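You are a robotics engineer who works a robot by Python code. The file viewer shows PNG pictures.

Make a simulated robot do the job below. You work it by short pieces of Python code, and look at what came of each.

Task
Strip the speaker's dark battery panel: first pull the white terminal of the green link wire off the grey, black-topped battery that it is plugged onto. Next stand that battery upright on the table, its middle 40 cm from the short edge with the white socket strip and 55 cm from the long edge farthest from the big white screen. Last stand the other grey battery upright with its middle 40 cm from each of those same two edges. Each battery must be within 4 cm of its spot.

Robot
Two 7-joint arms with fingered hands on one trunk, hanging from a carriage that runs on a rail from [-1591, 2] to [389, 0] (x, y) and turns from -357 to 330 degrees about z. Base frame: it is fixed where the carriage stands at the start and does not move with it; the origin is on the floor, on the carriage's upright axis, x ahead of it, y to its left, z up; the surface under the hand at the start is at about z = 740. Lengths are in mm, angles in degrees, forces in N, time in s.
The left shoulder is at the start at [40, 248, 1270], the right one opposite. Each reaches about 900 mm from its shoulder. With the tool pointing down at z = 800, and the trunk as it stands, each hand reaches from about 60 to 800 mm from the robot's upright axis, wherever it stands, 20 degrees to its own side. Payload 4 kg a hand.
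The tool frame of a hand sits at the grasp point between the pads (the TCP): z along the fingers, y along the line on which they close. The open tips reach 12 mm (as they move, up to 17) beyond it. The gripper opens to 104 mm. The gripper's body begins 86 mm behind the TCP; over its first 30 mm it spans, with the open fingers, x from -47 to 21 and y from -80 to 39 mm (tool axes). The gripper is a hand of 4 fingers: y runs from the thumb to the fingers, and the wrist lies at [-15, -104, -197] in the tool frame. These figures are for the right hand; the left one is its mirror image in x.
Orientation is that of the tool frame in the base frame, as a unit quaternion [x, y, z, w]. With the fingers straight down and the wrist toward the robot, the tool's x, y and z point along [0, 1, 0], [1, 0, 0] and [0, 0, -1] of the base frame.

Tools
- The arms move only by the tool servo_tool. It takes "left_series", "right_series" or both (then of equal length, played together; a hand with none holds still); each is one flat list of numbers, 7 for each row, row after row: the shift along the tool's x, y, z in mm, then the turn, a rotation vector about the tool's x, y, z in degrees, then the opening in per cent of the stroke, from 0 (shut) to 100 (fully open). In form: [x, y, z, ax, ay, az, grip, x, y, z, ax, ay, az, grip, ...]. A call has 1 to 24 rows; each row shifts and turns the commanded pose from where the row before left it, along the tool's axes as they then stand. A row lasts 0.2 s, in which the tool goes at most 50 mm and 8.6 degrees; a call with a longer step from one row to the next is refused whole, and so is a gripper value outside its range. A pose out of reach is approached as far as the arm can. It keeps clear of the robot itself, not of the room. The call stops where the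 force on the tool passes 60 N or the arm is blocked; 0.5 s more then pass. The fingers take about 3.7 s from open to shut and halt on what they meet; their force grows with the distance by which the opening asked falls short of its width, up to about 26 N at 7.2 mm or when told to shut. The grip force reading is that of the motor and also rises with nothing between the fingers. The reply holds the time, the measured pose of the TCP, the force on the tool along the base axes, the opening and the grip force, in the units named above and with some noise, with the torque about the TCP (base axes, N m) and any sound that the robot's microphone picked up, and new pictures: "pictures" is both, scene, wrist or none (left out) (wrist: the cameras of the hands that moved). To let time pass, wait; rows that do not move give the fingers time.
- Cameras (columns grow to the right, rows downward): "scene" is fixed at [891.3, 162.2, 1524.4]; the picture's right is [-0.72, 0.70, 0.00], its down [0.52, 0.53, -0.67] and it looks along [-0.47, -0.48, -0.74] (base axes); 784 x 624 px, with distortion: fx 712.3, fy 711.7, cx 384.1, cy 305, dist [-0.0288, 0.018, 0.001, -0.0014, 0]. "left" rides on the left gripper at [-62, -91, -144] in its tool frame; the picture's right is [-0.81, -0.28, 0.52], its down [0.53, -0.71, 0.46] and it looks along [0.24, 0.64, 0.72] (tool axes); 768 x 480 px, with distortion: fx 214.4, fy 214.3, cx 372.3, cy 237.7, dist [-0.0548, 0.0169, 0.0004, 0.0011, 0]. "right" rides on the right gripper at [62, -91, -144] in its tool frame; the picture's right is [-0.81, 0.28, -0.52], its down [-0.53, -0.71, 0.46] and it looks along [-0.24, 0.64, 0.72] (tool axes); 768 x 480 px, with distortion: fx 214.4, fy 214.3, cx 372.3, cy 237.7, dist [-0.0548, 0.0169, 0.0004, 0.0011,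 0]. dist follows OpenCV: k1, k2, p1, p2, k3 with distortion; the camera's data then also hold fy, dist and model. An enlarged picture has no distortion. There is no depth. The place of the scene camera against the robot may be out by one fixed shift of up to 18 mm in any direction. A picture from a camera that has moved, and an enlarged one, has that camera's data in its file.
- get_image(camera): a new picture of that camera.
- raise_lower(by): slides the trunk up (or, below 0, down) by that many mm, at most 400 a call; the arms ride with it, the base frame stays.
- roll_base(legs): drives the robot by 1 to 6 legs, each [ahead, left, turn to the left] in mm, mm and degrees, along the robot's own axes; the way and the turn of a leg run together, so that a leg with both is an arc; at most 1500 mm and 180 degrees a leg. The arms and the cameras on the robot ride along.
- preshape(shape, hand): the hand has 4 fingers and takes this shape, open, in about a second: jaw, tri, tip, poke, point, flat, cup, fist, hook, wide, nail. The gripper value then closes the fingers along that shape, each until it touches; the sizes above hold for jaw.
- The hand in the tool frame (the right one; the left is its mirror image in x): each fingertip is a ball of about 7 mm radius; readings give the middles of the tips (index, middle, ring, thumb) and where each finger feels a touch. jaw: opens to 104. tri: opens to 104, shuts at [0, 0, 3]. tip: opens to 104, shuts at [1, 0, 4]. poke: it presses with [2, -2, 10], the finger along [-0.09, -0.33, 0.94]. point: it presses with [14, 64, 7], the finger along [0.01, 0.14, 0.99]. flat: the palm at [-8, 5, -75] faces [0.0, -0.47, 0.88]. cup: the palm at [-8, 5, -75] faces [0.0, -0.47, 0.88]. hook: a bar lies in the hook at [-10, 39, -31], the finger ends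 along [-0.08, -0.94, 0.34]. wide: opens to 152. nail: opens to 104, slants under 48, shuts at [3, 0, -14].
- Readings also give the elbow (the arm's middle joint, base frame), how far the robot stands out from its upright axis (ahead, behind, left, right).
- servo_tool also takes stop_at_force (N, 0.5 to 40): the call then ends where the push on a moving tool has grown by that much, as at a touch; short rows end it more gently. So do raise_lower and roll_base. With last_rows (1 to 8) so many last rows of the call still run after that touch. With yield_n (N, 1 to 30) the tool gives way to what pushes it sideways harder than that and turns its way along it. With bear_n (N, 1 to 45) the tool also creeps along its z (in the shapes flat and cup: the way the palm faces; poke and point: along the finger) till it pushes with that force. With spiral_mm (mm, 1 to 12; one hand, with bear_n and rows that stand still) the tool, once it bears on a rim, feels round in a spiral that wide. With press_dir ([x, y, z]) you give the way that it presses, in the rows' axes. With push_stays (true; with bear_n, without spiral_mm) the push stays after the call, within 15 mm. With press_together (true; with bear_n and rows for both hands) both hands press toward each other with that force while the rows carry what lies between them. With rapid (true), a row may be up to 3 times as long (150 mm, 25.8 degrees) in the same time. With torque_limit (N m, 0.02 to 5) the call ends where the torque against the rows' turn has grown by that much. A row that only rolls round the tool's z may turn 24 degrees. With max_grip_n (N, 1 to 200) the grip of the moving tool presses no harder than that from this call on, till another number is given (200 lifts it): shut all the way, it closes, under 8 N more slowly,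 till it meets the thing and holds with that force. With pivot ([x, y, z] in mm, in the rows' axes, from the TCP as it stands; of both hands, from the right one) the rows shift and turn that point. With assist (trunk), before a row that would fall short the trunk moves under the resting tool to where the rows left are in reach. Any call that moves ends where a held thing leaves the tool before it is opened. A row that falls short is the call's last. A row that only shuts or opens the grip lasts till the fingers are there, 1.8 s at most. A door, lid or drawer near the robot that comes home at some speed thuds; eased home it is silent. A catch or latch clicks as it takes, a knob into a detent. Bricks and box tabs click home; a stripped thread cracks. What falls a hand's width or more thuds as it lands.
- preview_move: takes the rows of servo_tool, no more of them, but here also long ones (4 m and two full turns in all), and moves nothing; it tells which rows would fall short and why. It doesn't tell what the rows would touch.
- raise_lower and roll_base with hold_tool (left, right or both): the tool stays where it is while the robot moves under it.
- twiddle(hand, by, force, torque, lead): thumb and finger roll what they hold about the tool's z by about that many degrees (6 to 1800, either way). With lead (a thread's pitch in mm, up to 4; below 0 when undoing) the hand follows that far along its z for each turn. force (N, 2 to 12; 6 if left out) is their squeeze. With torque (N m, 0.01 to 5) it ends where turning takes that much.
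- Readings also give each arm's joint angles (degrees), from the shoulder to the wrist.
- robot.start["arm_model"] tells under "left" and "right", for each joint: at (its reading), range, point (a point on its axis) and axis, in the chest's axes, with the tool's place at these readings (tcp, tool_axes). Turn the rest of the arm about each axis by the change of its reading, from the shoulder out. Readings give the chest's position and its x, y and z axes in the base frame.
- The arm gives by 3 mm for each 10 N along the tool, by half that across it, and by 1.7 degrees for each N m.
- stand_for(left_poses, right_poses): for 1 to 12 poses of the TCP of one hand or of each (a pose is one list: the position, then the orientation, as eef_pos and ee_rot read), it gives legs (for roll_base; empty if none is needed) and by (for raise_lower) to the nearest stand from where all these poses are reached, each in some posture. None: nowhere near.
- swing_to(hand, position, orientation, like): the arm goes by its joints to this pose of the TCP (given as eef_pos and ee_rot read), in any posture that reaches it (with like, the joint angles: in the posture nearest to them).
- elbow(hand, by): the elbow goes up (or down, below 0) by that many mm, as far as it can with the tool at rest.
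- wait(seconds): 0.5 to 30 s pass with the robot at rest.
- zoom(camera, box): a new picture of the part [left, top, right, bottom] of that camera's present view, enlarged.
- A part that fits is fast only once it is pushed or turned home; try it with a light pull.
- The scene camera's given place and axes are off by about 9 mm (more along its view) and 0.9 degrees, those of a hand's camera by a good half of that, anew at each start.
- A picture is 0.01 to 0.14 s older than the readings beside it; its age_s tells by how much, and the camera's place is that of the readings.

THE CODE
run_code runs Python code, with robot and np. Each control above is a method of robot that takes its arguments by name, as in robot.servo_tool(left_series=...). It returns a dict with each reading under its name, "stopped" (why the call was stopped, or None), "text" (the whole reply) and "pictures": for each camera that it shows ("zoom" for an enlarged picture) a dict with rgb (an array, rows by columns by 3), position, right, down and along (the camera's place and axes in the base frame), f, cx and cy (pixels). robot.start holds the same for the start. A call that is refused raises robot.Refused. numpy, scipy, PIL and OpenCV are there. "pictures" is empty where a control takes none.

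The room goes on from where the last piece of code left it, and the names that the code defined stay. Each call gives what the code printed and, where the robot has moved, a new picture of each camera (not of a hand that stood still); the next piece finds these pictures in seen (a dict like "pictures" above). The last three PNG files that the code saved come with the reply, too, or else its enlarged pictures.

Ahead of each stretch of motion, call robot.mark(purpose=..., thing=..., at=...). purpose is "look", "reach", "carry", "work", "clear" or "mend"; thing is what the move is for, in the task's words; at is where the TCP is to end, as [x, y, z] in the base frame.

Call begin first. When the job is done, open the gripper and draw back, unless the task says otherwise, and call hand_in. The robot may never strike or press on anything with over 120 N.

Request:
begin()

```text
The code runs in /workdir/runs/start0.
time_s: 0.0
left_eef_pos: [542.0, 28.1, 1013.5]
left_ee_rot: [0.707, 0.707, 0.0, 0.0]
left_ft_force: [-0.2, -0.6, 0.1]
left_moment: [0.02, -0.01, -0.02]
left_grip_width: 103.4
left_grasp_force: 0.0
left_shape: jaw
left_fingertips: [[-6.6, 57.4, 3.1], [10.7, 58.8, 4.0], [28.0, 60.0, 0.7], [0.2, -59.5, 1.7]]
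left_joint angles: [33.4, 4.7, -37.1, 107.1, 1.6, -101.4, 37.7]
left_elbow: [242.4, 257.8, 1012.2]
right_eef_pos: [431.0, -478.7, 1048.9]
right_ee_rot: [0.708, 0.707, 0.0, 0.0]
right_ft_force: [-0.2, 0.3, -0.2]
right_moment: [-0.06, -0.04, -0.02]
right_grip_width: 103.8
right_grasp_force: 0.0
right_shape: jaw
right_fingertips: [[5.5, 58.1, 2.0], [-11.4, 58.3, 3.6], [-27.3, 58.9, -0.5], [0.3, -58.6, 2.2]]
right_joint angles: [-9.0, 144.8, -33.4, 123.1, 66.7, 3.8, 66.5]
right_elbow: [104.3, -448.5, 1516.1]
trunk travel left (down, up): [-392.0, 371.0]
robot x, y, heading: [-0.5, 3.9, 0.1]
stands out: [618.0, 94.0, 327.0, 545.0]
chest position: [-0.5, -0.5, 1270.2]
chest axes: [[1.0, 0.0, 0.0], [0.0, 1.0, 0.0], [0.0, 0.0, 1.0]]
at 0 s; pictures: scene, right, left
```

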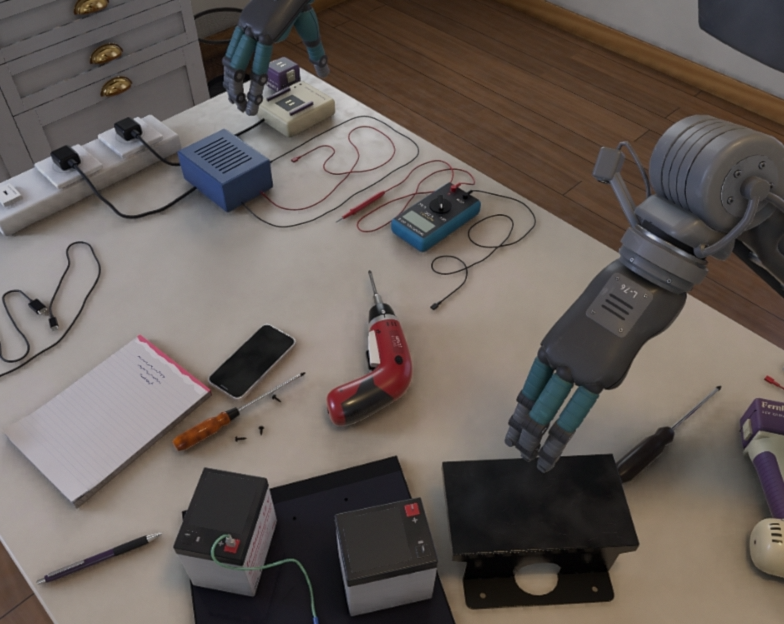

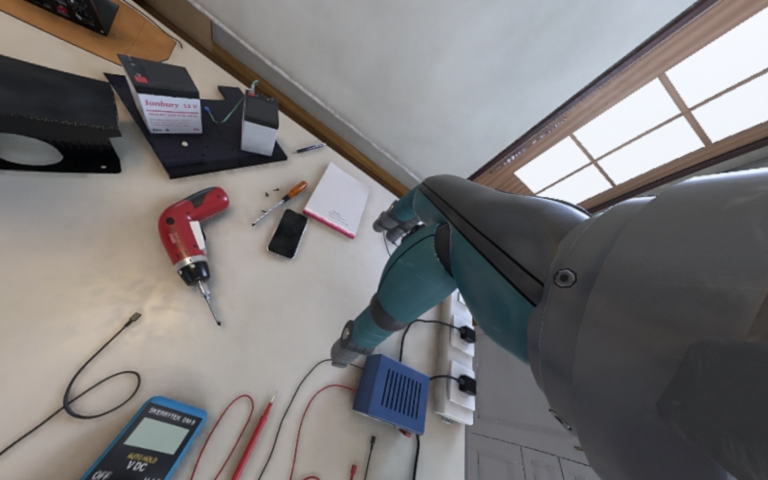

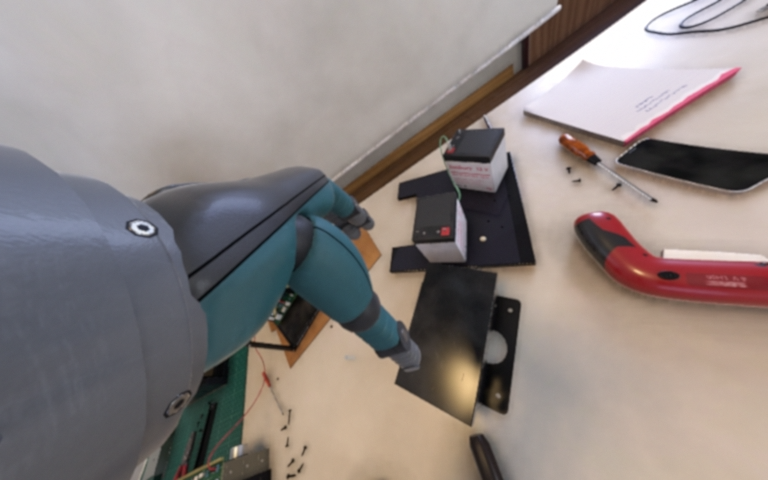

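```python
import numpy as np, cv2
from PIL import Image
S=robot.start
print(S.keys())
for k,v in S['pictures'].items():
    print(k,{a:(b if a!='rgb' else b.shape) for a,b in v.items()})
print(S['arm_model'])
z=robot.zoom(camera='scene',box=[160,450,340,624])
print({a:(b if a!='rgb' else b.shape) for a,b in z['pictures']['zoom'].items()})
z2=robot.zoom(camera='scene',box=[300,450,480,624])
z3=robot.zoom(camera='left',box=[380,110,540,280])
```

```text
dict_keys(['stopped', 'text', 'time_s', 'left_eef_pos', 'left_ee_rot', 'left_ft_force', 'left_moment', 'left_grip_width', 'left_grasp_force', 'left_shape', 'left_fingertips', 'left_joint angles', 'left_elbow', 'right_eef_pos', 'right_ee_rot', 'right_ft_force', 'right_moment', 'right_grip_width', 'right_grasp_force', 'right_shape', 'right_fingertips', 'right_joint angles', 'right_elbow', 'trunk travel left (down, up)', 'robot x, y, heading', 'stands out', 'chest position', 'chest axes', 'pictures', 'arm_model'])
scene {'position': array([ 891.3,  162.2, 1524.4]), 'right': array([-0.7159,  0.6982,  0.    ]), 'down': array([ 0.5178,  0.531 , -0.6708]), 'along': array([-0.4683, -0.4802, -0.7417]), 'f': 712.3, 'cx': 384.1, 'cy': 305.0, 'fy': 711.7, 'dist': array([-0.0288,  0.018 ,  0.001 , -0.0014,  0.    ]), 'model': 'radial', 'age_s': 0.094, 'rgb': (624, 784, 3)}
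right {'position': array([ 338.2, -416.3, 1191.3]), 'right': array([ 0.2755, -0.8112,  0.5158]), 'down': array([-0.7143, -0.5319, -0.455 ]), 'along': array([ 0.6433, -0.2431, -0.7259]), 'f': 214.4, 'cx': 372.3, 'cy': 237.7, 'fy': 214.3, 'dist': array([-0.0548,  0.0169,  0.0004,  0.0011,  0.    ]), 'model': 'radial', 'age_s': 0.034, 'rgb': (480, 768, 3)}
left {'position': array([ 451.5,  -33.3, 1156.6]), 'right': array([-0.2758, -0.8103, -0.5171]), 'down': array([-0.7132,  0.5331, -0.4551]), 'along': array([ 0.6445,  0.2433, -0.7249]), 'f': 214.4, 'cx': 372.3, 'cy': 237.7, 'fy': 214.3, 'dist': array([-0.0548,  0.0169,  0.0004,  0.0011,  0.    ]), 'model': 'radial', 'age_s': 0.031, 'rgb': (480, 768, 3)}
{'left': {'at': [33.4, 4.67, -37.1, 107.09, 1.61, -101.38, 37.65], 'range': [[-66.0, 170.0], [-23.0, 147.0], [-147.0, 147.0], [2.0, 144.0], [-164.0, 164.0], [-115.0, 115.0], [-172.0, 172.0]], 'point': [[40.0, 176.5, 0.0], [40.0, 248.3, 0.0], [93.4, 256.2, -81.0], [239.3, 256.2, -257.7], [318.1, 185.9, -208.3], [437.9, 42.8, -58.9], [471.0, 42.8, -102.9]], 'axis': [[0.0, -1.0, 0.0], [0.8349, 0.0, 0.5504], [-0.5486, -0.0815, 0.8321], [-0.4678, -0.795, -0.3863], [-0.5012, 0.5986, -0.625], [-0.488, -0.7919, -0.3671], [-0.6017, 0.0006, 0.7987]], 'slides': [False, False, False, False, False, False, False], 'tcp': [542.3, 27.7, -256.2], 'tool_axes': [[0.0002, 1.0, -0.0006], [1.0, -0.0002, -0.0002], [-0.0002, -0.0006, -1.0]]}, 'right': {'at': [-9.02, 144.75, -33.36, 123.13, 66.67, 3.82, 66.48], 'range': [[-66.0, 170.0], [-23.0, 147.0], [-147.0, 147.0], [2.0, 144.0], [-164.0, 164.0], [-115.0, 115.0], [-172.0, 172.0]], 'point': [[40.0, -176.5, 0.0], [40.0, -248.3, 0.0], [52.4, -304.4, 78.5], [105.4, -449.3, 248.1], [186.9, -478.6, 169.9], [325.3, -493.1, -24.4], [358.4, -493.0, -68.3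]], 'axis': [[0.0, -1.0, 0.0], [-0.9876, 0.0, 0.1567], [0.128, -0.5771, 0.8066], [0.6186, 0.6821, 0.3899], [0.5792, -0.0606, -0.8129], [0.7324, -0.399, 0.5516], [0.6018, 0.0005, -0.7986]], 'slides': [False, False, False, False, False, False, False], 'tcp': [429.7, -478.0, -221.6], 'tool_axes': [[-0.0004, 1.0, 0.0004], [1.0, 0.0004, 0.0], [0.0, 0.0004, -1.0]]}}
{'position': array([ 891.3,  162.2, 1524.4]), 'right': array([-0.7159,  0.6982,  0.    ]), 'down': array([ 0.5178,  0.531 , -0.6708]), 'along': array([-0.4683, -0.4802, -0.7417]), 'f': 2555.1, 'cx': 874.4, 'cy': -520.9, 'age_s': 0.094, 'rgb': (630, 784, 3)}
at 0 s; pictures: 002_zoom.png, 003_zoom.png, 004_zoom.png
```

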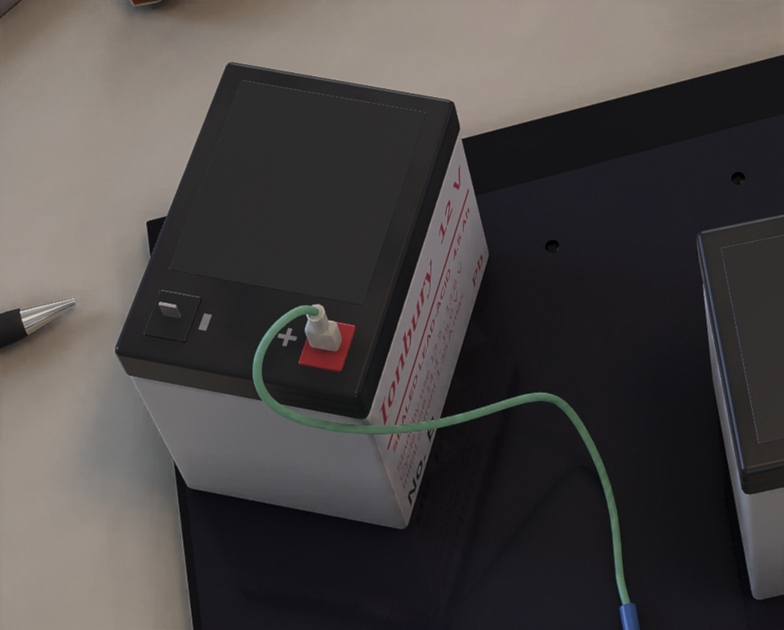

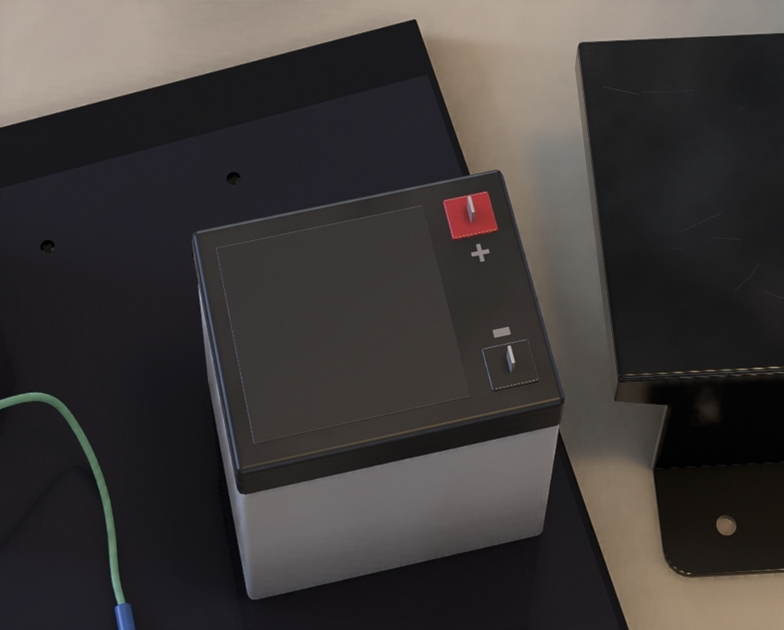

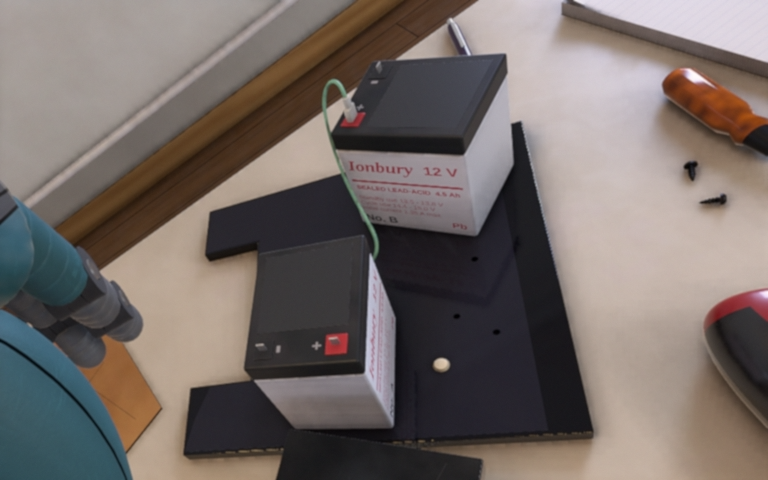

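```python
from scipy.spatial.transform import Rotation as Rot
def ray(p,u,v):
    if 'dist' in p and p['dist'] is not None:
        K=np.array([[p['f'],0,p['cx']],[0,p.get('fy',p['f']),p['cy']],[0,0,1]])
        xy=cv2.undistortPointsIter(np.array([[[u,v]]],float),K,np.array(p['dist']),None,None,(cv2.TERM_CRITERIA_COUNT|cv2.TERM_CRITERIA_EPS,100,1e-9))[0,0]
    else:
        xy=[(u-p['cx'])/p['f'],(v-p['cy'])/p['f']]
    d=xy[0]*np.array(p['right'])+xy[1]*np.array(p['down'])+np.array(p['along'])
    return np.array(p['position'],float),d/np.linalg.norm(d)
def onz(p,u,v,z):
    o,d=ray(p,u,v); return o+d*(z-o[2])/d[2]
def tri(*obs):
    A=np.zeros((3,3));b=np.zeros(3);R=[]
    for p,u,v in obs:
        o,d=ray(p,u,v);M=np.eye(3)-np.outer(d,d);A+=M;b+=M@o;R.append((o,M))
    X=np.linalg.solve(A,b)
    return X,[round(float(np.linalg.norm(M@(X-o))),1) for o,M in R]
def proj(p,X):
    d=np.array(X,float)-p['position']
    x,y,z=d@p['right'],d@p['down'],d@p['along']
    x/=z;y/=z
    if 'dist' in p:
        k1,k2,p1,p2,k3=p['dist'];r2=x*x+y*y;k=1+k1*r2+k2*r2*r2+k3*r2**3
        x,y=x*k+2*p1*x*y+p2*(r2+2*x*x),y*k+p1*(r2+2*y*y)+2*p2*x*y
    return np.array([p['f']*x+p['cx'],p.get('fy',p['f'])*y+p['cy']])
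np.set_printoptions(precision=1,suppress=True)
P0=S['pictures']
zA=z['pictures']['zoom'];zB=z2['pictures']['zoom'];zL=z3['pictures']['zoom']
zR=robot.zoom(camera='right',box=[100,40,300,190])['pictures']['zoom']
zT=robot.zoom(camera='scene',box=[205,515,265,565])['pictures']['zoom']
zC=robot.zoom(camera='scene',box=[150,20,430,240])['pictures']['zoom']
```

```text
at 0 s; pictures: 005_zoom.png, 006_zoom.png, 007_zoom.png
```

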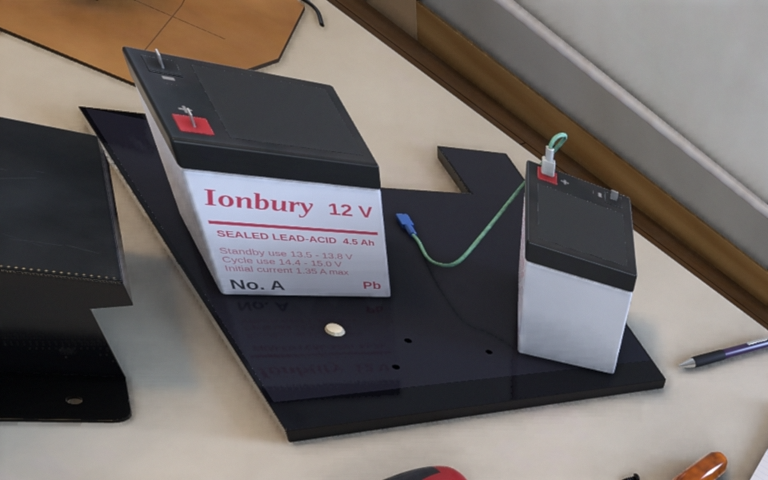

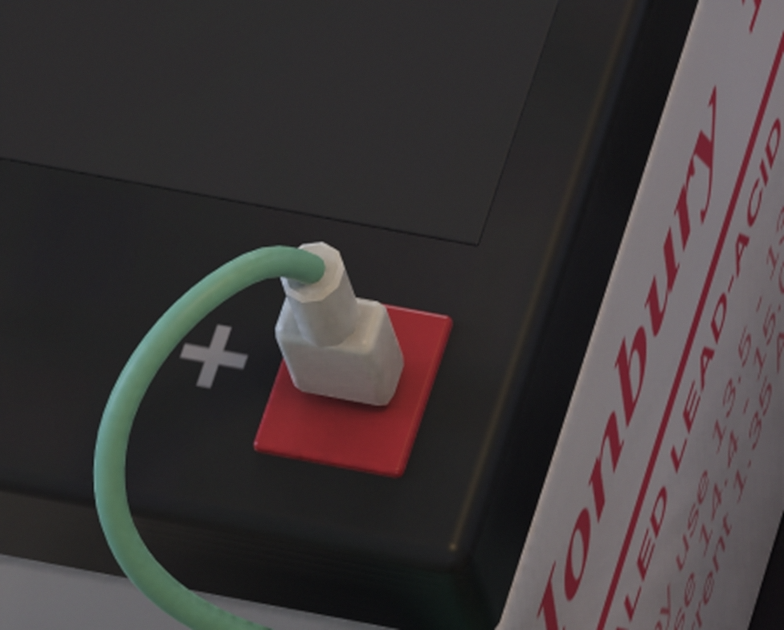

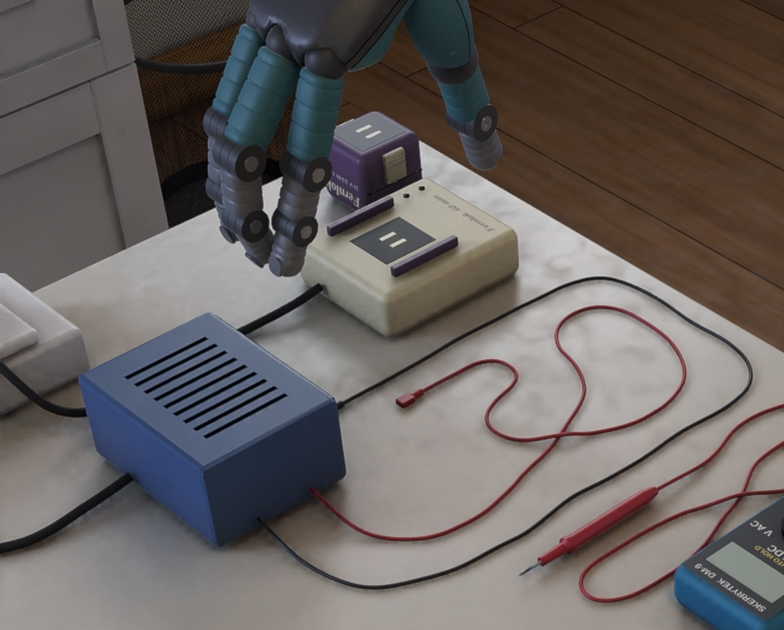

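```python
pts={
'B_red':[(zA,366,398),(zL,332,135),(zR,528,162)],
'B_blk':[(zA,116,351),(zL,372,62),(zR,631,196)],
'B_TL':[(zA,230,63),(zL,506,55),(zR,636,276)],
'B_TR':[(zA,454,100),(zL,464,140),(zR,526,245)],
'B_botTR':[(zA,490,257),(zL,476,236),(zR,518,352)],
'A_red':[(zB,499,171),(zL,364,364),(zR,174,144)],
'A_blk':[(zB,563,402),(zL,245,369),(zR,123,47)],
'A_TL':[(zB,194,233),(zL,366,236),(zR,379,165)],
'A_BL':[(zB,238,473),(zL,259,252),(zR,331,85)],
'panel_c1':[(zB,415,20),(zL,593,432),(zR,287,432)],
'panel_c2':[(zA,147,221),(zL,521,122),(zR,665,378)],
'hole1':[(zA,552,246),(zL,474,259),(zR,489,352)],
'hole2':[(zA,738,178),(zL,496,332),(zR,396,367)],
'pentip':[(zA,75,301),(zR,681,365)],
'termtop':[(zA,317,312),(zL,346,99),(zR,550,149)],
}
for k,v in pts.items():
    print(k,*tri(*v), '| S+L',tri(*v[:2])[0],'| L+R',tri(*v[1:])[0] if len(v)>2 else '')
sc=P0['scene']
for uv in [(0,539),(50,620),(340,88),(480,169),(615,250),(783,347),(170,118),(222,94),(300,66)]:
    print(uv,onz(sc,*uv,740))
for uv in [(35,292),(165,231),(215,209),(420,145),(783,383),(600,262)]:
    print(uv,onz(zC,*uv,740))
```

```text
B_red [ 793.9 -126.7  860.7] [3.1, 3.6, 4.0] | S+L [ 796.4 -130.1  856. ] | L+R [ 784.9 -127.8  866.7]
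B_blk [ 833.9 -181.6  862.4] [3.7, 3.9, 4.3] | S+L [ 836.9 -186.2  856.6] | L+R [ 824.3 -181.2  867.9]
B_TL [ 761.7 -231.6  860.9] [4.8, 3.2, 5.0] | S+L [ 764.7 -237.4  855.2] | L+R [ 753.5 -229.8  865.9]
B_TR [ 721.9 -177.4  859.8] [5.1, 2.8, 5.3] | S+L [ 724.9 -182.5  854.1] | L+R [ 714.3 -176.3  865.1]
B_botTR [ 723.8 -176.   764.3] [4.9, 3.4, 5.0] | S+L [ 726.5 -181.3  756.5] | L+R [ 715.8 -175.4  771.8]
A_red [625.  -53.7 860.1] [4.1, 3.3, 4.2] | S+L [626.3 -56.5 852.9] | L+R [619.  -55.4 866.5]
A_blk [661.8   4.4 861.8] [3.6, 2.7, 4.3] | S+L [663.6   2.6 856.6] | L+R [654.9   1.4 868.6]
A_TL [699.5 -98.6 861.9] [4.1, 3.5, 4.5] | S+L [ 701.7 -102.3  855.4] | L+R [692.  -99.5 868.1]
A_BL [735.9 -41.1 862.7] [3.7, 2.9, 4.9] | S+L [738.6 -43.7 858.5] | L+R [727.2 -43.5 869.5]
panel_c1 [ 567.3 -141.2  763.6] [5.0, 2.0, 4.0] | S+L [ 568.1 -145.4  755.4] | L+R [ 563.7 -140.2  768.1]
panel_c2 [ 794.  -260.1  763.4] [5.9, 3.9, 5.5] | S+L [ 797.6 -267.7  754.7] | L+R [ 784.4 -257.5  770.3]
hole1 [ 707.7 -164.6  764.4] [5.0, 2.7, 4.8] | S+L [ 710.2 -169.4  757.1] | L+R [ 701.  -163.6  770.6]
hole2 [ 650.1 -140.9  764.7] [5.0, 2.5, 4.5] | S+L [ 652.  -145.3  756.9] | L+R [ 644.7 -140.2  770.5]
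pentip [ 827.1 -256.1  759.1] [3.8, 3.8] | S+L [ 827.1 -256.1  759.1] | L+R 
termtop [ 791.8 -143.2  882.1] [4.0, 3.2, 4.6] | S+L [ 794.7 -147.3  877.1] | L+R [ 783.  -143.2  887.2]
(0, 539) [ 965.4 -394.1  740. ]
(50, 620) [ 966.6 -269.9  740. ]
(340, 88) [  39.8 -840.7  740. ]
(480, 169) [  41.7 -461.6  740. ]
(615, 250) [  47.6 -172.3  740. ]
(783, 347) [ 45.6 108.1 740. ]
(170, 118) [ 350.8 -992.   740. ]
(222, 94) [ 226.9 -992.1  740. ]
(300, 66) [  42.  -966.6  740. ]
(35, 292) [ 368.7 -992.2  740. ]
(165, 231) [ 258.9 -993.6  740. ]
(215, 209) [ 215.6 -992.5  740. ]
(420, 145) [  50.1 -957.4  740. ]
(783, 383) [  72.9 -556.   740. ]
(600, 262) [  61.4 -744.8  740. ]
at 0 s; pictures: none, as the robot has not moved
```

```python
def Z(cam,box): return robot.zoom(camera=cam,box=box)['pictures']['zoom']
def tips(r,h):
    R=Rot.from_quat(r[h+'_ee_rot']);return np.array(r[h+'_eef_pos'])+R.apply(np.array(r[h+'_fingertips']))
def draw(p,Xs,name,rad=None,lines=None):
    im=np.ascontiguousarray(p['rgb']).copy()
    for X in Xs:
        uv=proj(p,X);d=(np.array(X)-p['position'])@p['along']
        if d<=0: continue
        c=(int(round(uv[0]*16)),int(round(uv[1]*16)))
        cv2.circle(im,c,24,(255,255,0),-1,cv2.LINE_AA,4)
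        if rad: cv2.circle(im,c,int(16*rad*p['f']/d),(255,255,0),1,cv2.LINE_AA,4)
    for L in lines or []:
        q=[]
        for a,b in zip(L[:-1],L[1:]):
            for t in np.linspace(0,1,10): q.append(proj(p,np.array(a)*(1-t)+np.array(b)*t))
        cv2.polylines(im,[(np.array(q)*16).astype(np.int32)],False,(0,255,255),1,cv2.LINE_AA,4)
    Image.fromarray(im).save(name)
f1=Z('scene',[480,380,610,484]);f2=Z('scene',[210,30,340,134]);f3=Z('left',[320,190,440,380])
draw(f1,tips(S,'left'),'a.png',7);draw(f2,tips(S,'right'),'b.png',7);draw(f3,tips(S,'left'),'c.png',7)
for f,h in((f1,'left'),(f2,'right'),(f3,'left')): print([proj(f,X) for X in tips(S,h)])
```

```text
[array([231.2, 417.8]), array([324.5, 507.8]), array([426.9, 584.1]), array([759.6, -38.3])]
[array([263.8, 523. ]), array([212.9, 496.4]), array([160.1, 448.3]), array([690. , 298.3])]
[array([341. ,  94.8]), array([308. , 116.3]), array([270.5, 132.6]), array([426.9, 409.5])]
at 0 s; pictures: a.png, b.png, c.png
```

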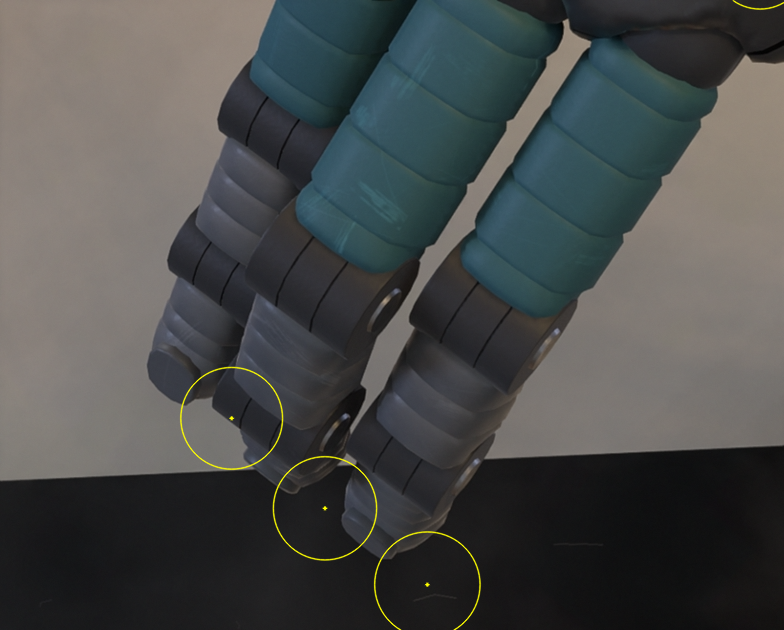

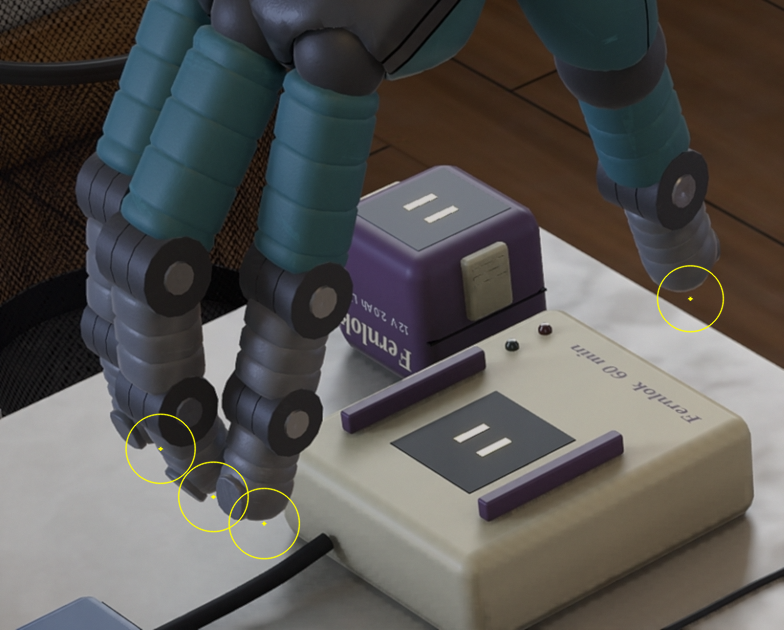

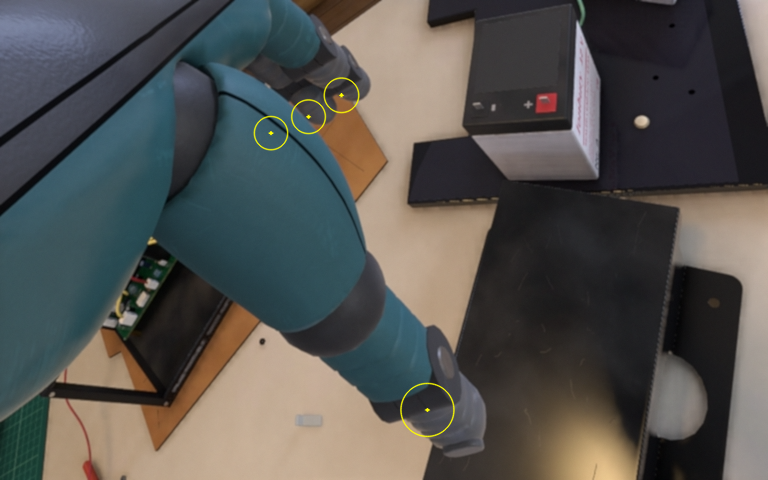

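```python
g1=Z('scene',[0,260,420,520]);g2=Z('left',[510,40,768,220]);g3=Z('right',[200,140,400,340])
```

```text
at 0 s; pictures: 011_zoom.png, 012_zoom.png, 013_zoom.png
```

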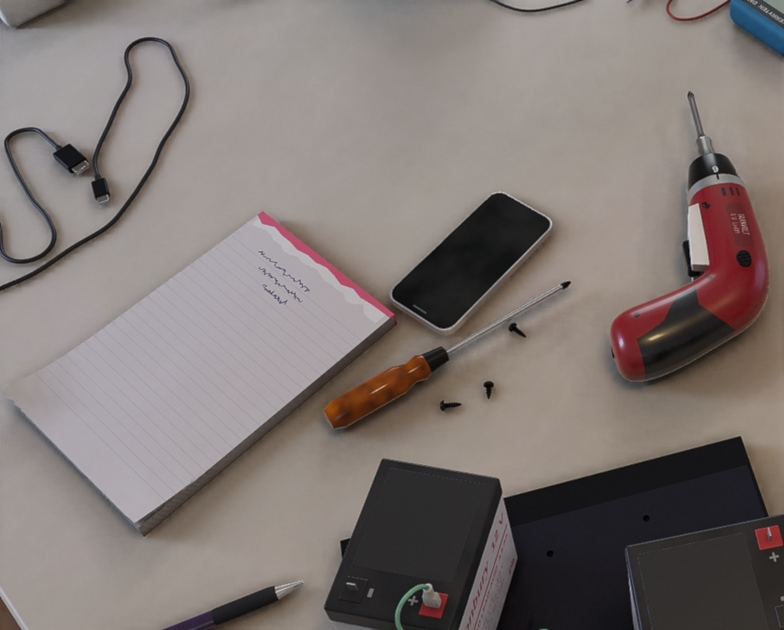

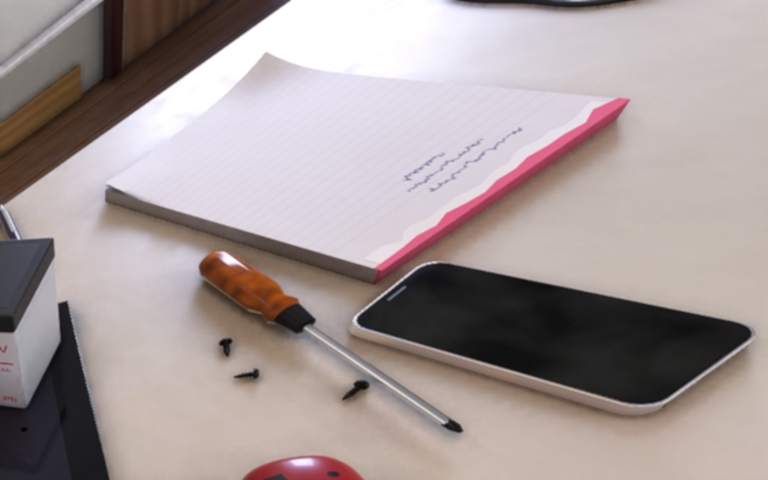

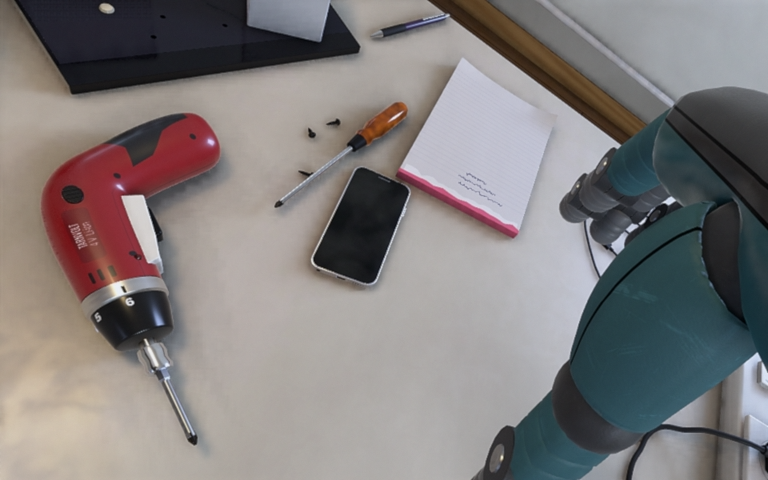

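```python
f4=Z('right',[310,190,440,380]);draw(f4,tips(S,'right'),'a.png',7);print([proj(f4,X) for X in tips(S,'right')])
g4=Z('right',[60,290,480,480]);g5=Z('scene',[320,120,640,330])
Image.fromarray(g4['rgb']).save('b.png');Image.fromarray(g5['rgb']).save('c.png')
```

```text
[array([410.2,  89.9]), array([440.4, 113.5]), array([476.2, 128.3]), array([322.1, 396.3])]
at 0 s; pictures: a.png, b.png, c.png
```

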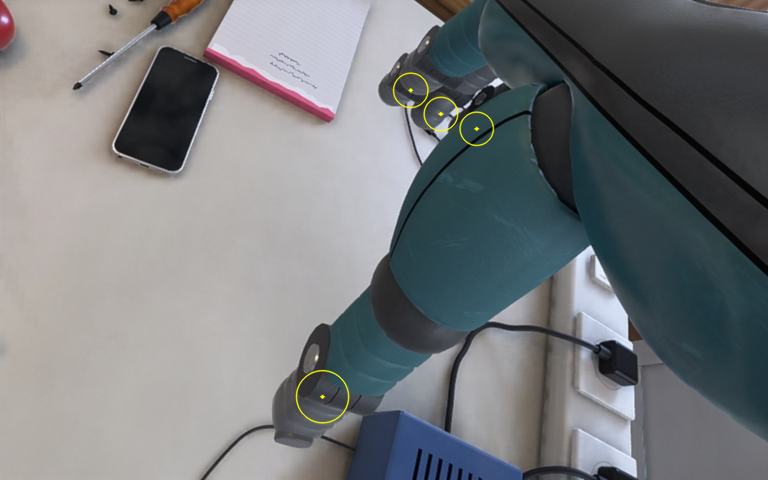

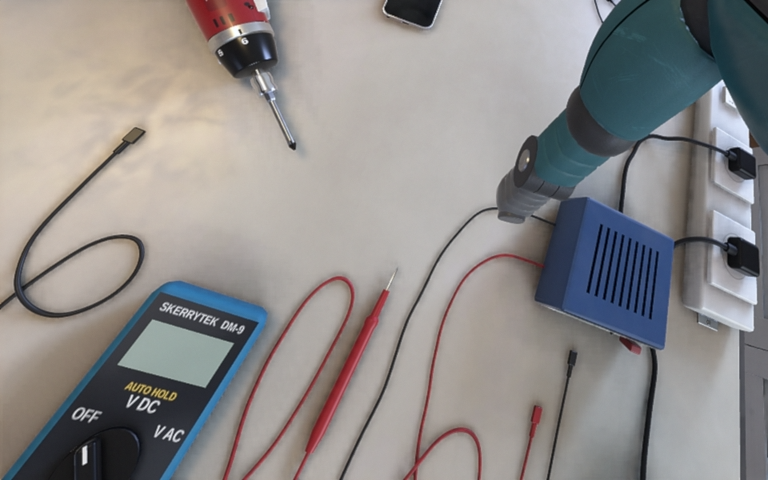

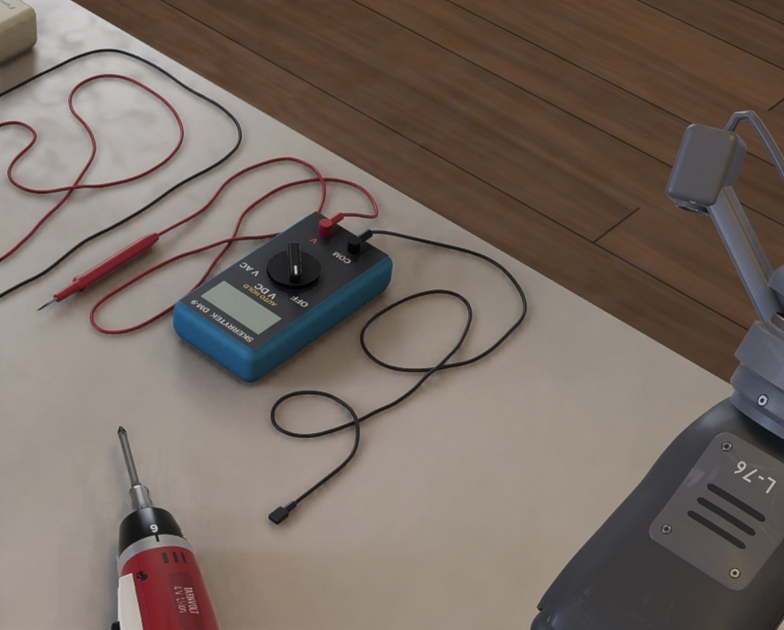

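```python
from scipy.optimize import least_squares
for p in (zA,zB,zT,zC,f1,f2,g1,g5,P0['scene']): p['cam']='scene'
for p in (zL,f3,g2,P0['left']): p['cam']='left'
for p in (zR,f4,g3,g4,P0['right']): p['cam']='right'
def Z(cam,box):
    p=robot.zoom(camera=cam,box=[int(b) for b in box])['pictures']['zoom'];p['cam']=cam;return p
pts.update({
'sdtip':[(g1,571,282),(g2,463,431),(g3,275,207)],
'nb1':[(g1,394,316),(g2,377,270),(g3,399,169)],
'nb2':[(g1,263,211),(g2,630,99),(g3,519,230)],
'bit':[(g1,690,91),(g3,195,445),(g4,294,150),(g5,121,426)],
's1':[(g1,444,405),(g2,226,342),(g3,337,121)],
's2':[(g1,489,385),(g2,255,374),(g3,312,135)],
'nb3':[(g1,6,391),(g2,266,52),(g3,556,115)],
'probe':[(g4,397,268),(g5,38,310),(zC,520,574)],
'bcon':[(g4,133,135),(g5,279,515)],
'rcon':[(g4,537,412),(zC,404,401)],
'l1':[(g4,153,319),(g5,259,335)],'l2':[(g4,234,343),(g5,203,302)],'l3':[(g4,205,388),(g5,226,282)],'l4':[(g4,118,365),(g5,282,315)],
'b1':[(zC,80,377),(g4,674,240)],'b2':[(zC,208,312),(g4,665,349)],'b3':[(zC,336,400),(g4,561,308)],'b4':[(zC,206,470),(g4,589,198)],
'Aplus':[(zB,480,253),(zL,317,345)],'Aminus':[(zB,501,332),(zL,278,349),(zR,168,77)],
'Bminus':[(zA,205,322),(zL,375,82),(zR,600,195)],'Bplus':[(zA,287,338),(zL,360,107),(zR,565,182)],
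})
def corr(p,c):
    B=np.array([p['right'],p['down'],p['along']]).T
    U,_,Vt=np.linalg.svd(B);B=U@Vt
    B2=B@Rot.from_rotvec(np.radians(c[3:])).as_matrix()
    q=dict(p);q['position']=np.array(p['position'])+B@c[:3];q['right'],q['down'],q['along']=B2.T
    return q
cams=['scene','left','right']
tl,tr=tips(S,'left'),tips(S,'right')
known=[(f1,195,355,tl[0],3),(f1,290,445,tl[1],3),(f1,392,510,tl[2],3),(f2,257,485,tr[0],3),(f2,680,255,tr[3],3),
       (f3,460,431,tl[3],4),(f3,353,80,tl[0],4),(f4,299,419,tr[3],4),(f4,395,90,tr[0],4)]
level=[(['B_red','B_blk','B_TL','B_TR','A_red','A_blk','A_TL','A_BL','Aplus','Aminus','Bplus','Bminus'],.7),(['s1','s2','bcon','rcon'],1.5),(['b1','b2','b3','b4'],1),(['nb1','nb2'],1),(['panel_c1','panel_c2','hole1','hole2'],.7)]
zabs=[('s1',743,4)]
def BA(known=known,verbose=True):
    names=list(pts);X0=np.array([tri(*pts[n])[0] for n in names])
    und={}
    for n in names:
        und[n]=[]
        for p,u,v in pts[n]:
            d=ray(p,u,v)[1];B=np.array([p['right'],p['down'],p['along']]);und[n].append(np.linalg.solve(B.T,d))
    def res(x):
        C={c:x[6*i:6*i+6] for i,c in enumerate(cams)};X=dict(zip(names,x[18:].reshape(-1,3)));r=[];cache={}
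        def cp(p):
            if id(p) not in cache: cache[id(p)]=corr(p,C[p['cam']])
            return cache[id(p)]
        for n in names:
            for (p,u,v),dc in zip(pts[n],und[n]):
                q=cp(p);d=dc[0]*q['right']+dc[1]*q['down']+dc[2]*q['along'];d=d/np.linalg.norm(d);e=X[n]-q['position'];L=np.linalg.norm(e)
                r+=list(np.cross(e,d)/(0.3+L*0.0007))
        for p,u,v,Xk,s in known:
            q=cp(p);L=np.linalg.norm(Xk-q['position']);r+=list((proj(q,Xk)-[u,v])*L/p['f']/s)
        for g,s in level:
            zz=np.array([X[n][2] for n in g]);r+=list((zz-zz.mean())/s)
        for n,zv,s in zabs: r.append((X[n][2]-zv)/s)
        r+=list(C['scene']/[6,6,9,.55,.55,.55])+list(C['left']/[3,3,4,.3,.3,.3])+list(C['right']/[3,3,4,.3,.3,.3])
        return np.array(r)
    o=least_squares(res,np.r_[np.zeros(18),X0.ravel()],loss='soft_l1',f_scale=2)
    C={c:o.x[6*i:6*i+6] for i,c in enumerate(cams)};X=dict(zip(names,o.x[18:].reshape(-1,3)))
    if verbose:
        print('cost',o.cost,{k:np.round(v,2).tolist() for k,v in C.items()})
        for n in names: print(n,X[n],tri(*[(corr(p,C[p['cam']]),u,v) for p,u,v in pts[n]])[1])
    return C,X
C,X=BA()
def cc(p): return corr(p,C[p['cam']])
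zt=X['s1'][2]-3
for p,uv in [(zC,(35,292)),(zC,(165,231)),(zC,(215,209)),(f2,(2,416)),(f2,(545,232)),(f2,(783,377)),(g5,(72,0)),(g5,(400,192)),(g5,(728,384)),(sc,(783,347)),(g1,(0,598)),(g1,(20,629)),(sc,(50,620))]:
    print(uv,onz(cc(p),*uv,zt))
```

```text
cost 45.06258316036413 {'scene': [-2.06, 2.92, -5.74, -0.42, 0.38, -0.06], 'left': [-4.98, 0.85, 6.15, -0.35, -0.13, -0.22], 'right': [3.29, -1.3, 3.13, -0.3, 0.14, -0.37]}
B_red [ 801.5 -122.5  852.5] [1.3, 0.6, 0.8]
B_blk [ 842.4 -178.   853.3] [0.4, 0.8, 1.1]
B_TL [ 769.2 -228.6  852.6] [0.4, 0.3, 0.2]
B_TR [ 728.7 -173.6  852. ] [0.8, 0.3, 0.9]
B_botTR [ 731.1 -172.6  753.2] [0.3, 0.4, 0.3]
A_red [630.3 -48.5 852. ] [0.7, 1.1, 0.9]
A_blk [667.8  10.8 852.9] [0.2, 0.3, 0.1]
A_TL [706.2 -93.9 853. ] [0.4, 0.8, 0.7]
A_BL [743.2 -35.6 853.5] [0.1, 0.9, 0.9]
panel_c1 [ 572.2 -137.   752.1] [0.1, 0.1, 0.1]
panel_c2 [ 802.1 -257.7  752.5] [1.1, 1.0, 0.4]
hole1 [ 715.  -160.8  752.7] [0.4, 0.4, 0.2]
hole2 [ 656.5 -136.8  752.7] [0.2, 0.2, 0.1]
pentip [ 833.8 -255.9  747.4] [0.8, 0.8]
termtop [ 799.7 -139.   873.7] [0.4, 0.5, 0.1]
sdtip [ 570.7 -311.8  752.5] [0.6, 0.7, 0.2]
nb1 [ 680.5 -374.8  753.8] [0.4, 0.5, 0.4]
nb2 [ 695.6 -520.5  755.4] [0.1, 1.7, 1.7]
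bit [ 384.9 -380.5  766.2] [0.2, 0.1, 0.4, 0.2]
s1 [ 696.  -296.2  745.2] [0.4, 0.1, 0.4]
s2 [ 664.2 -288.3  744.4] [0.2, 0.1, 0.2]
nb3 [ 902.4 -498.   763.5] [0.4, 1.0, 0.8]
probe [ 336.4 -511.8  747.2] [0.6, 0.4, 0.5]
bcon [ 354.1 -275.2  744.7] [0.2, 0.2]
rcon [ 276.5 -690.6  744.7] [0.4, 0.4]
l1 [ 269.  -374.4  771.6] [0.2, 0.2]
l2 [ 267.9 -426.2  766.1] [0.4, 0.4]
l3 [ 246.3 -426.2  770.3] [0.4, 0.4]
l4 [ 247.4 -375.   774.7] [0.4, 0.4]
b1 [ 448.1 -781.7  803.1] [0.1, 0.1]
b2 [ 352.3 -783.   803.1] [0.1, 0.1]
b3 [ 351.8 -654.6  803.3] [0.6, 0.6]
b4 [ 447.1 -656.6  803.5] [0.6, 0.6]
Aplus [654.5 -33.4 853.6] [0.2, 0.2]
Aminus [666.7 -13.  853.9] [0.1, 0.1, 0.0]
Bminus [ 820.2 -167.5  853.6] [0.2, 0.1, 0.2]
Bplus [ 807.  -148.3  853.7] [0.1, 0.2, 0.3]
(35, 292) [ 378.3 -964.4  742.2]
(165, 231) [ 270.1 -965.1  742.2]
(215, 209) [ 227.5 -963.9  742.2]
(2, 416) [ 266.1 -966.1  742.2]
(545, 232) [  61.1 -930.7  742.2]
(783, 377) [  63.5 -803.7  742.2]
(72, 0) [  59.1 -780.3  742.2]
(400, 192) [  59.4 -428.8  742.2]
(728, 384) [  59.6 -150.6  742.2]
(783, 347) [ 53.2 121.2 742.2]
(0, 598) [ 970.6 -378.   742.2]
(20, 629) [ 970.6 -351.1  742.2]
(50, 620) [ 971.2 -258.1  742.2]
at 0 s; pictures: none, as the robot has not moved
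```

```python
def ortho(p,x0,x1,y0,y1,z,s=1.5):
    q=cc(p)
    xs=np.arange(x1,x0,-1/s);ys=np.arange(y1,y0,-1/s)
    G=np.stack(np.meshgrid(xs,ys,indexing='ij')+[np.full((len(xs),len(ys)),z)] if isinstance(np.meshgrid(xs,ys),list) else list(np.meshgrid(xs,ys,indexing='ij'))+[np.full((len(xs),len(ys)),z)],-1)
    uv=proj(q,G.reshape(-1,3)).reshape(2,len(xs),len(ys)).astype(np.float32)
    im=cv2.remap(np.ascontiguousarray(p['rgb']),uv[0],uv[1],cv2.INTER_CUBIC)
    px=lambda x,y:(int((y1-y)*s),int((x1-x)*s))
    for x in range(int(np.ceil(x0/100))*100,int(x1),100):
        cv2.line(im,px(x,y0),px(x,y1),(0,200,200),1);cv2.putText(im,str(x),(2,px(x,y1)[1]-2),0,.45,(255,255,0),1)
    for y in range(int(np.ceil(y0/100))*100,int(y1),100):
        cv2.line(im,px(x0,y),px(x1,y),(0,200,200),1);cv2.putText(im,str(y),(px(x0,y)[0]+2,12),0,.45,(255,255,0),1)
    return im,px
im,px=ortho(sc,0,1000,-1000,200,742,0.85)
for t in [(609.5,-565),(459.5,-565)]: cv2.circle(im,px(*t),int(57*.85),(255,0,0),1)
Image.fromarray(im).save('a.png')
w1=Z('left',[428,125,478,200]);w2=Z('right',[195,70,275,130])
Image.fromarray(w1['rgb']).save('b.png');Image.fromarray(w2['rgb']).save('c.png')
```

```text
at 0 s; pictures: a.png, b.png, c.png
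```

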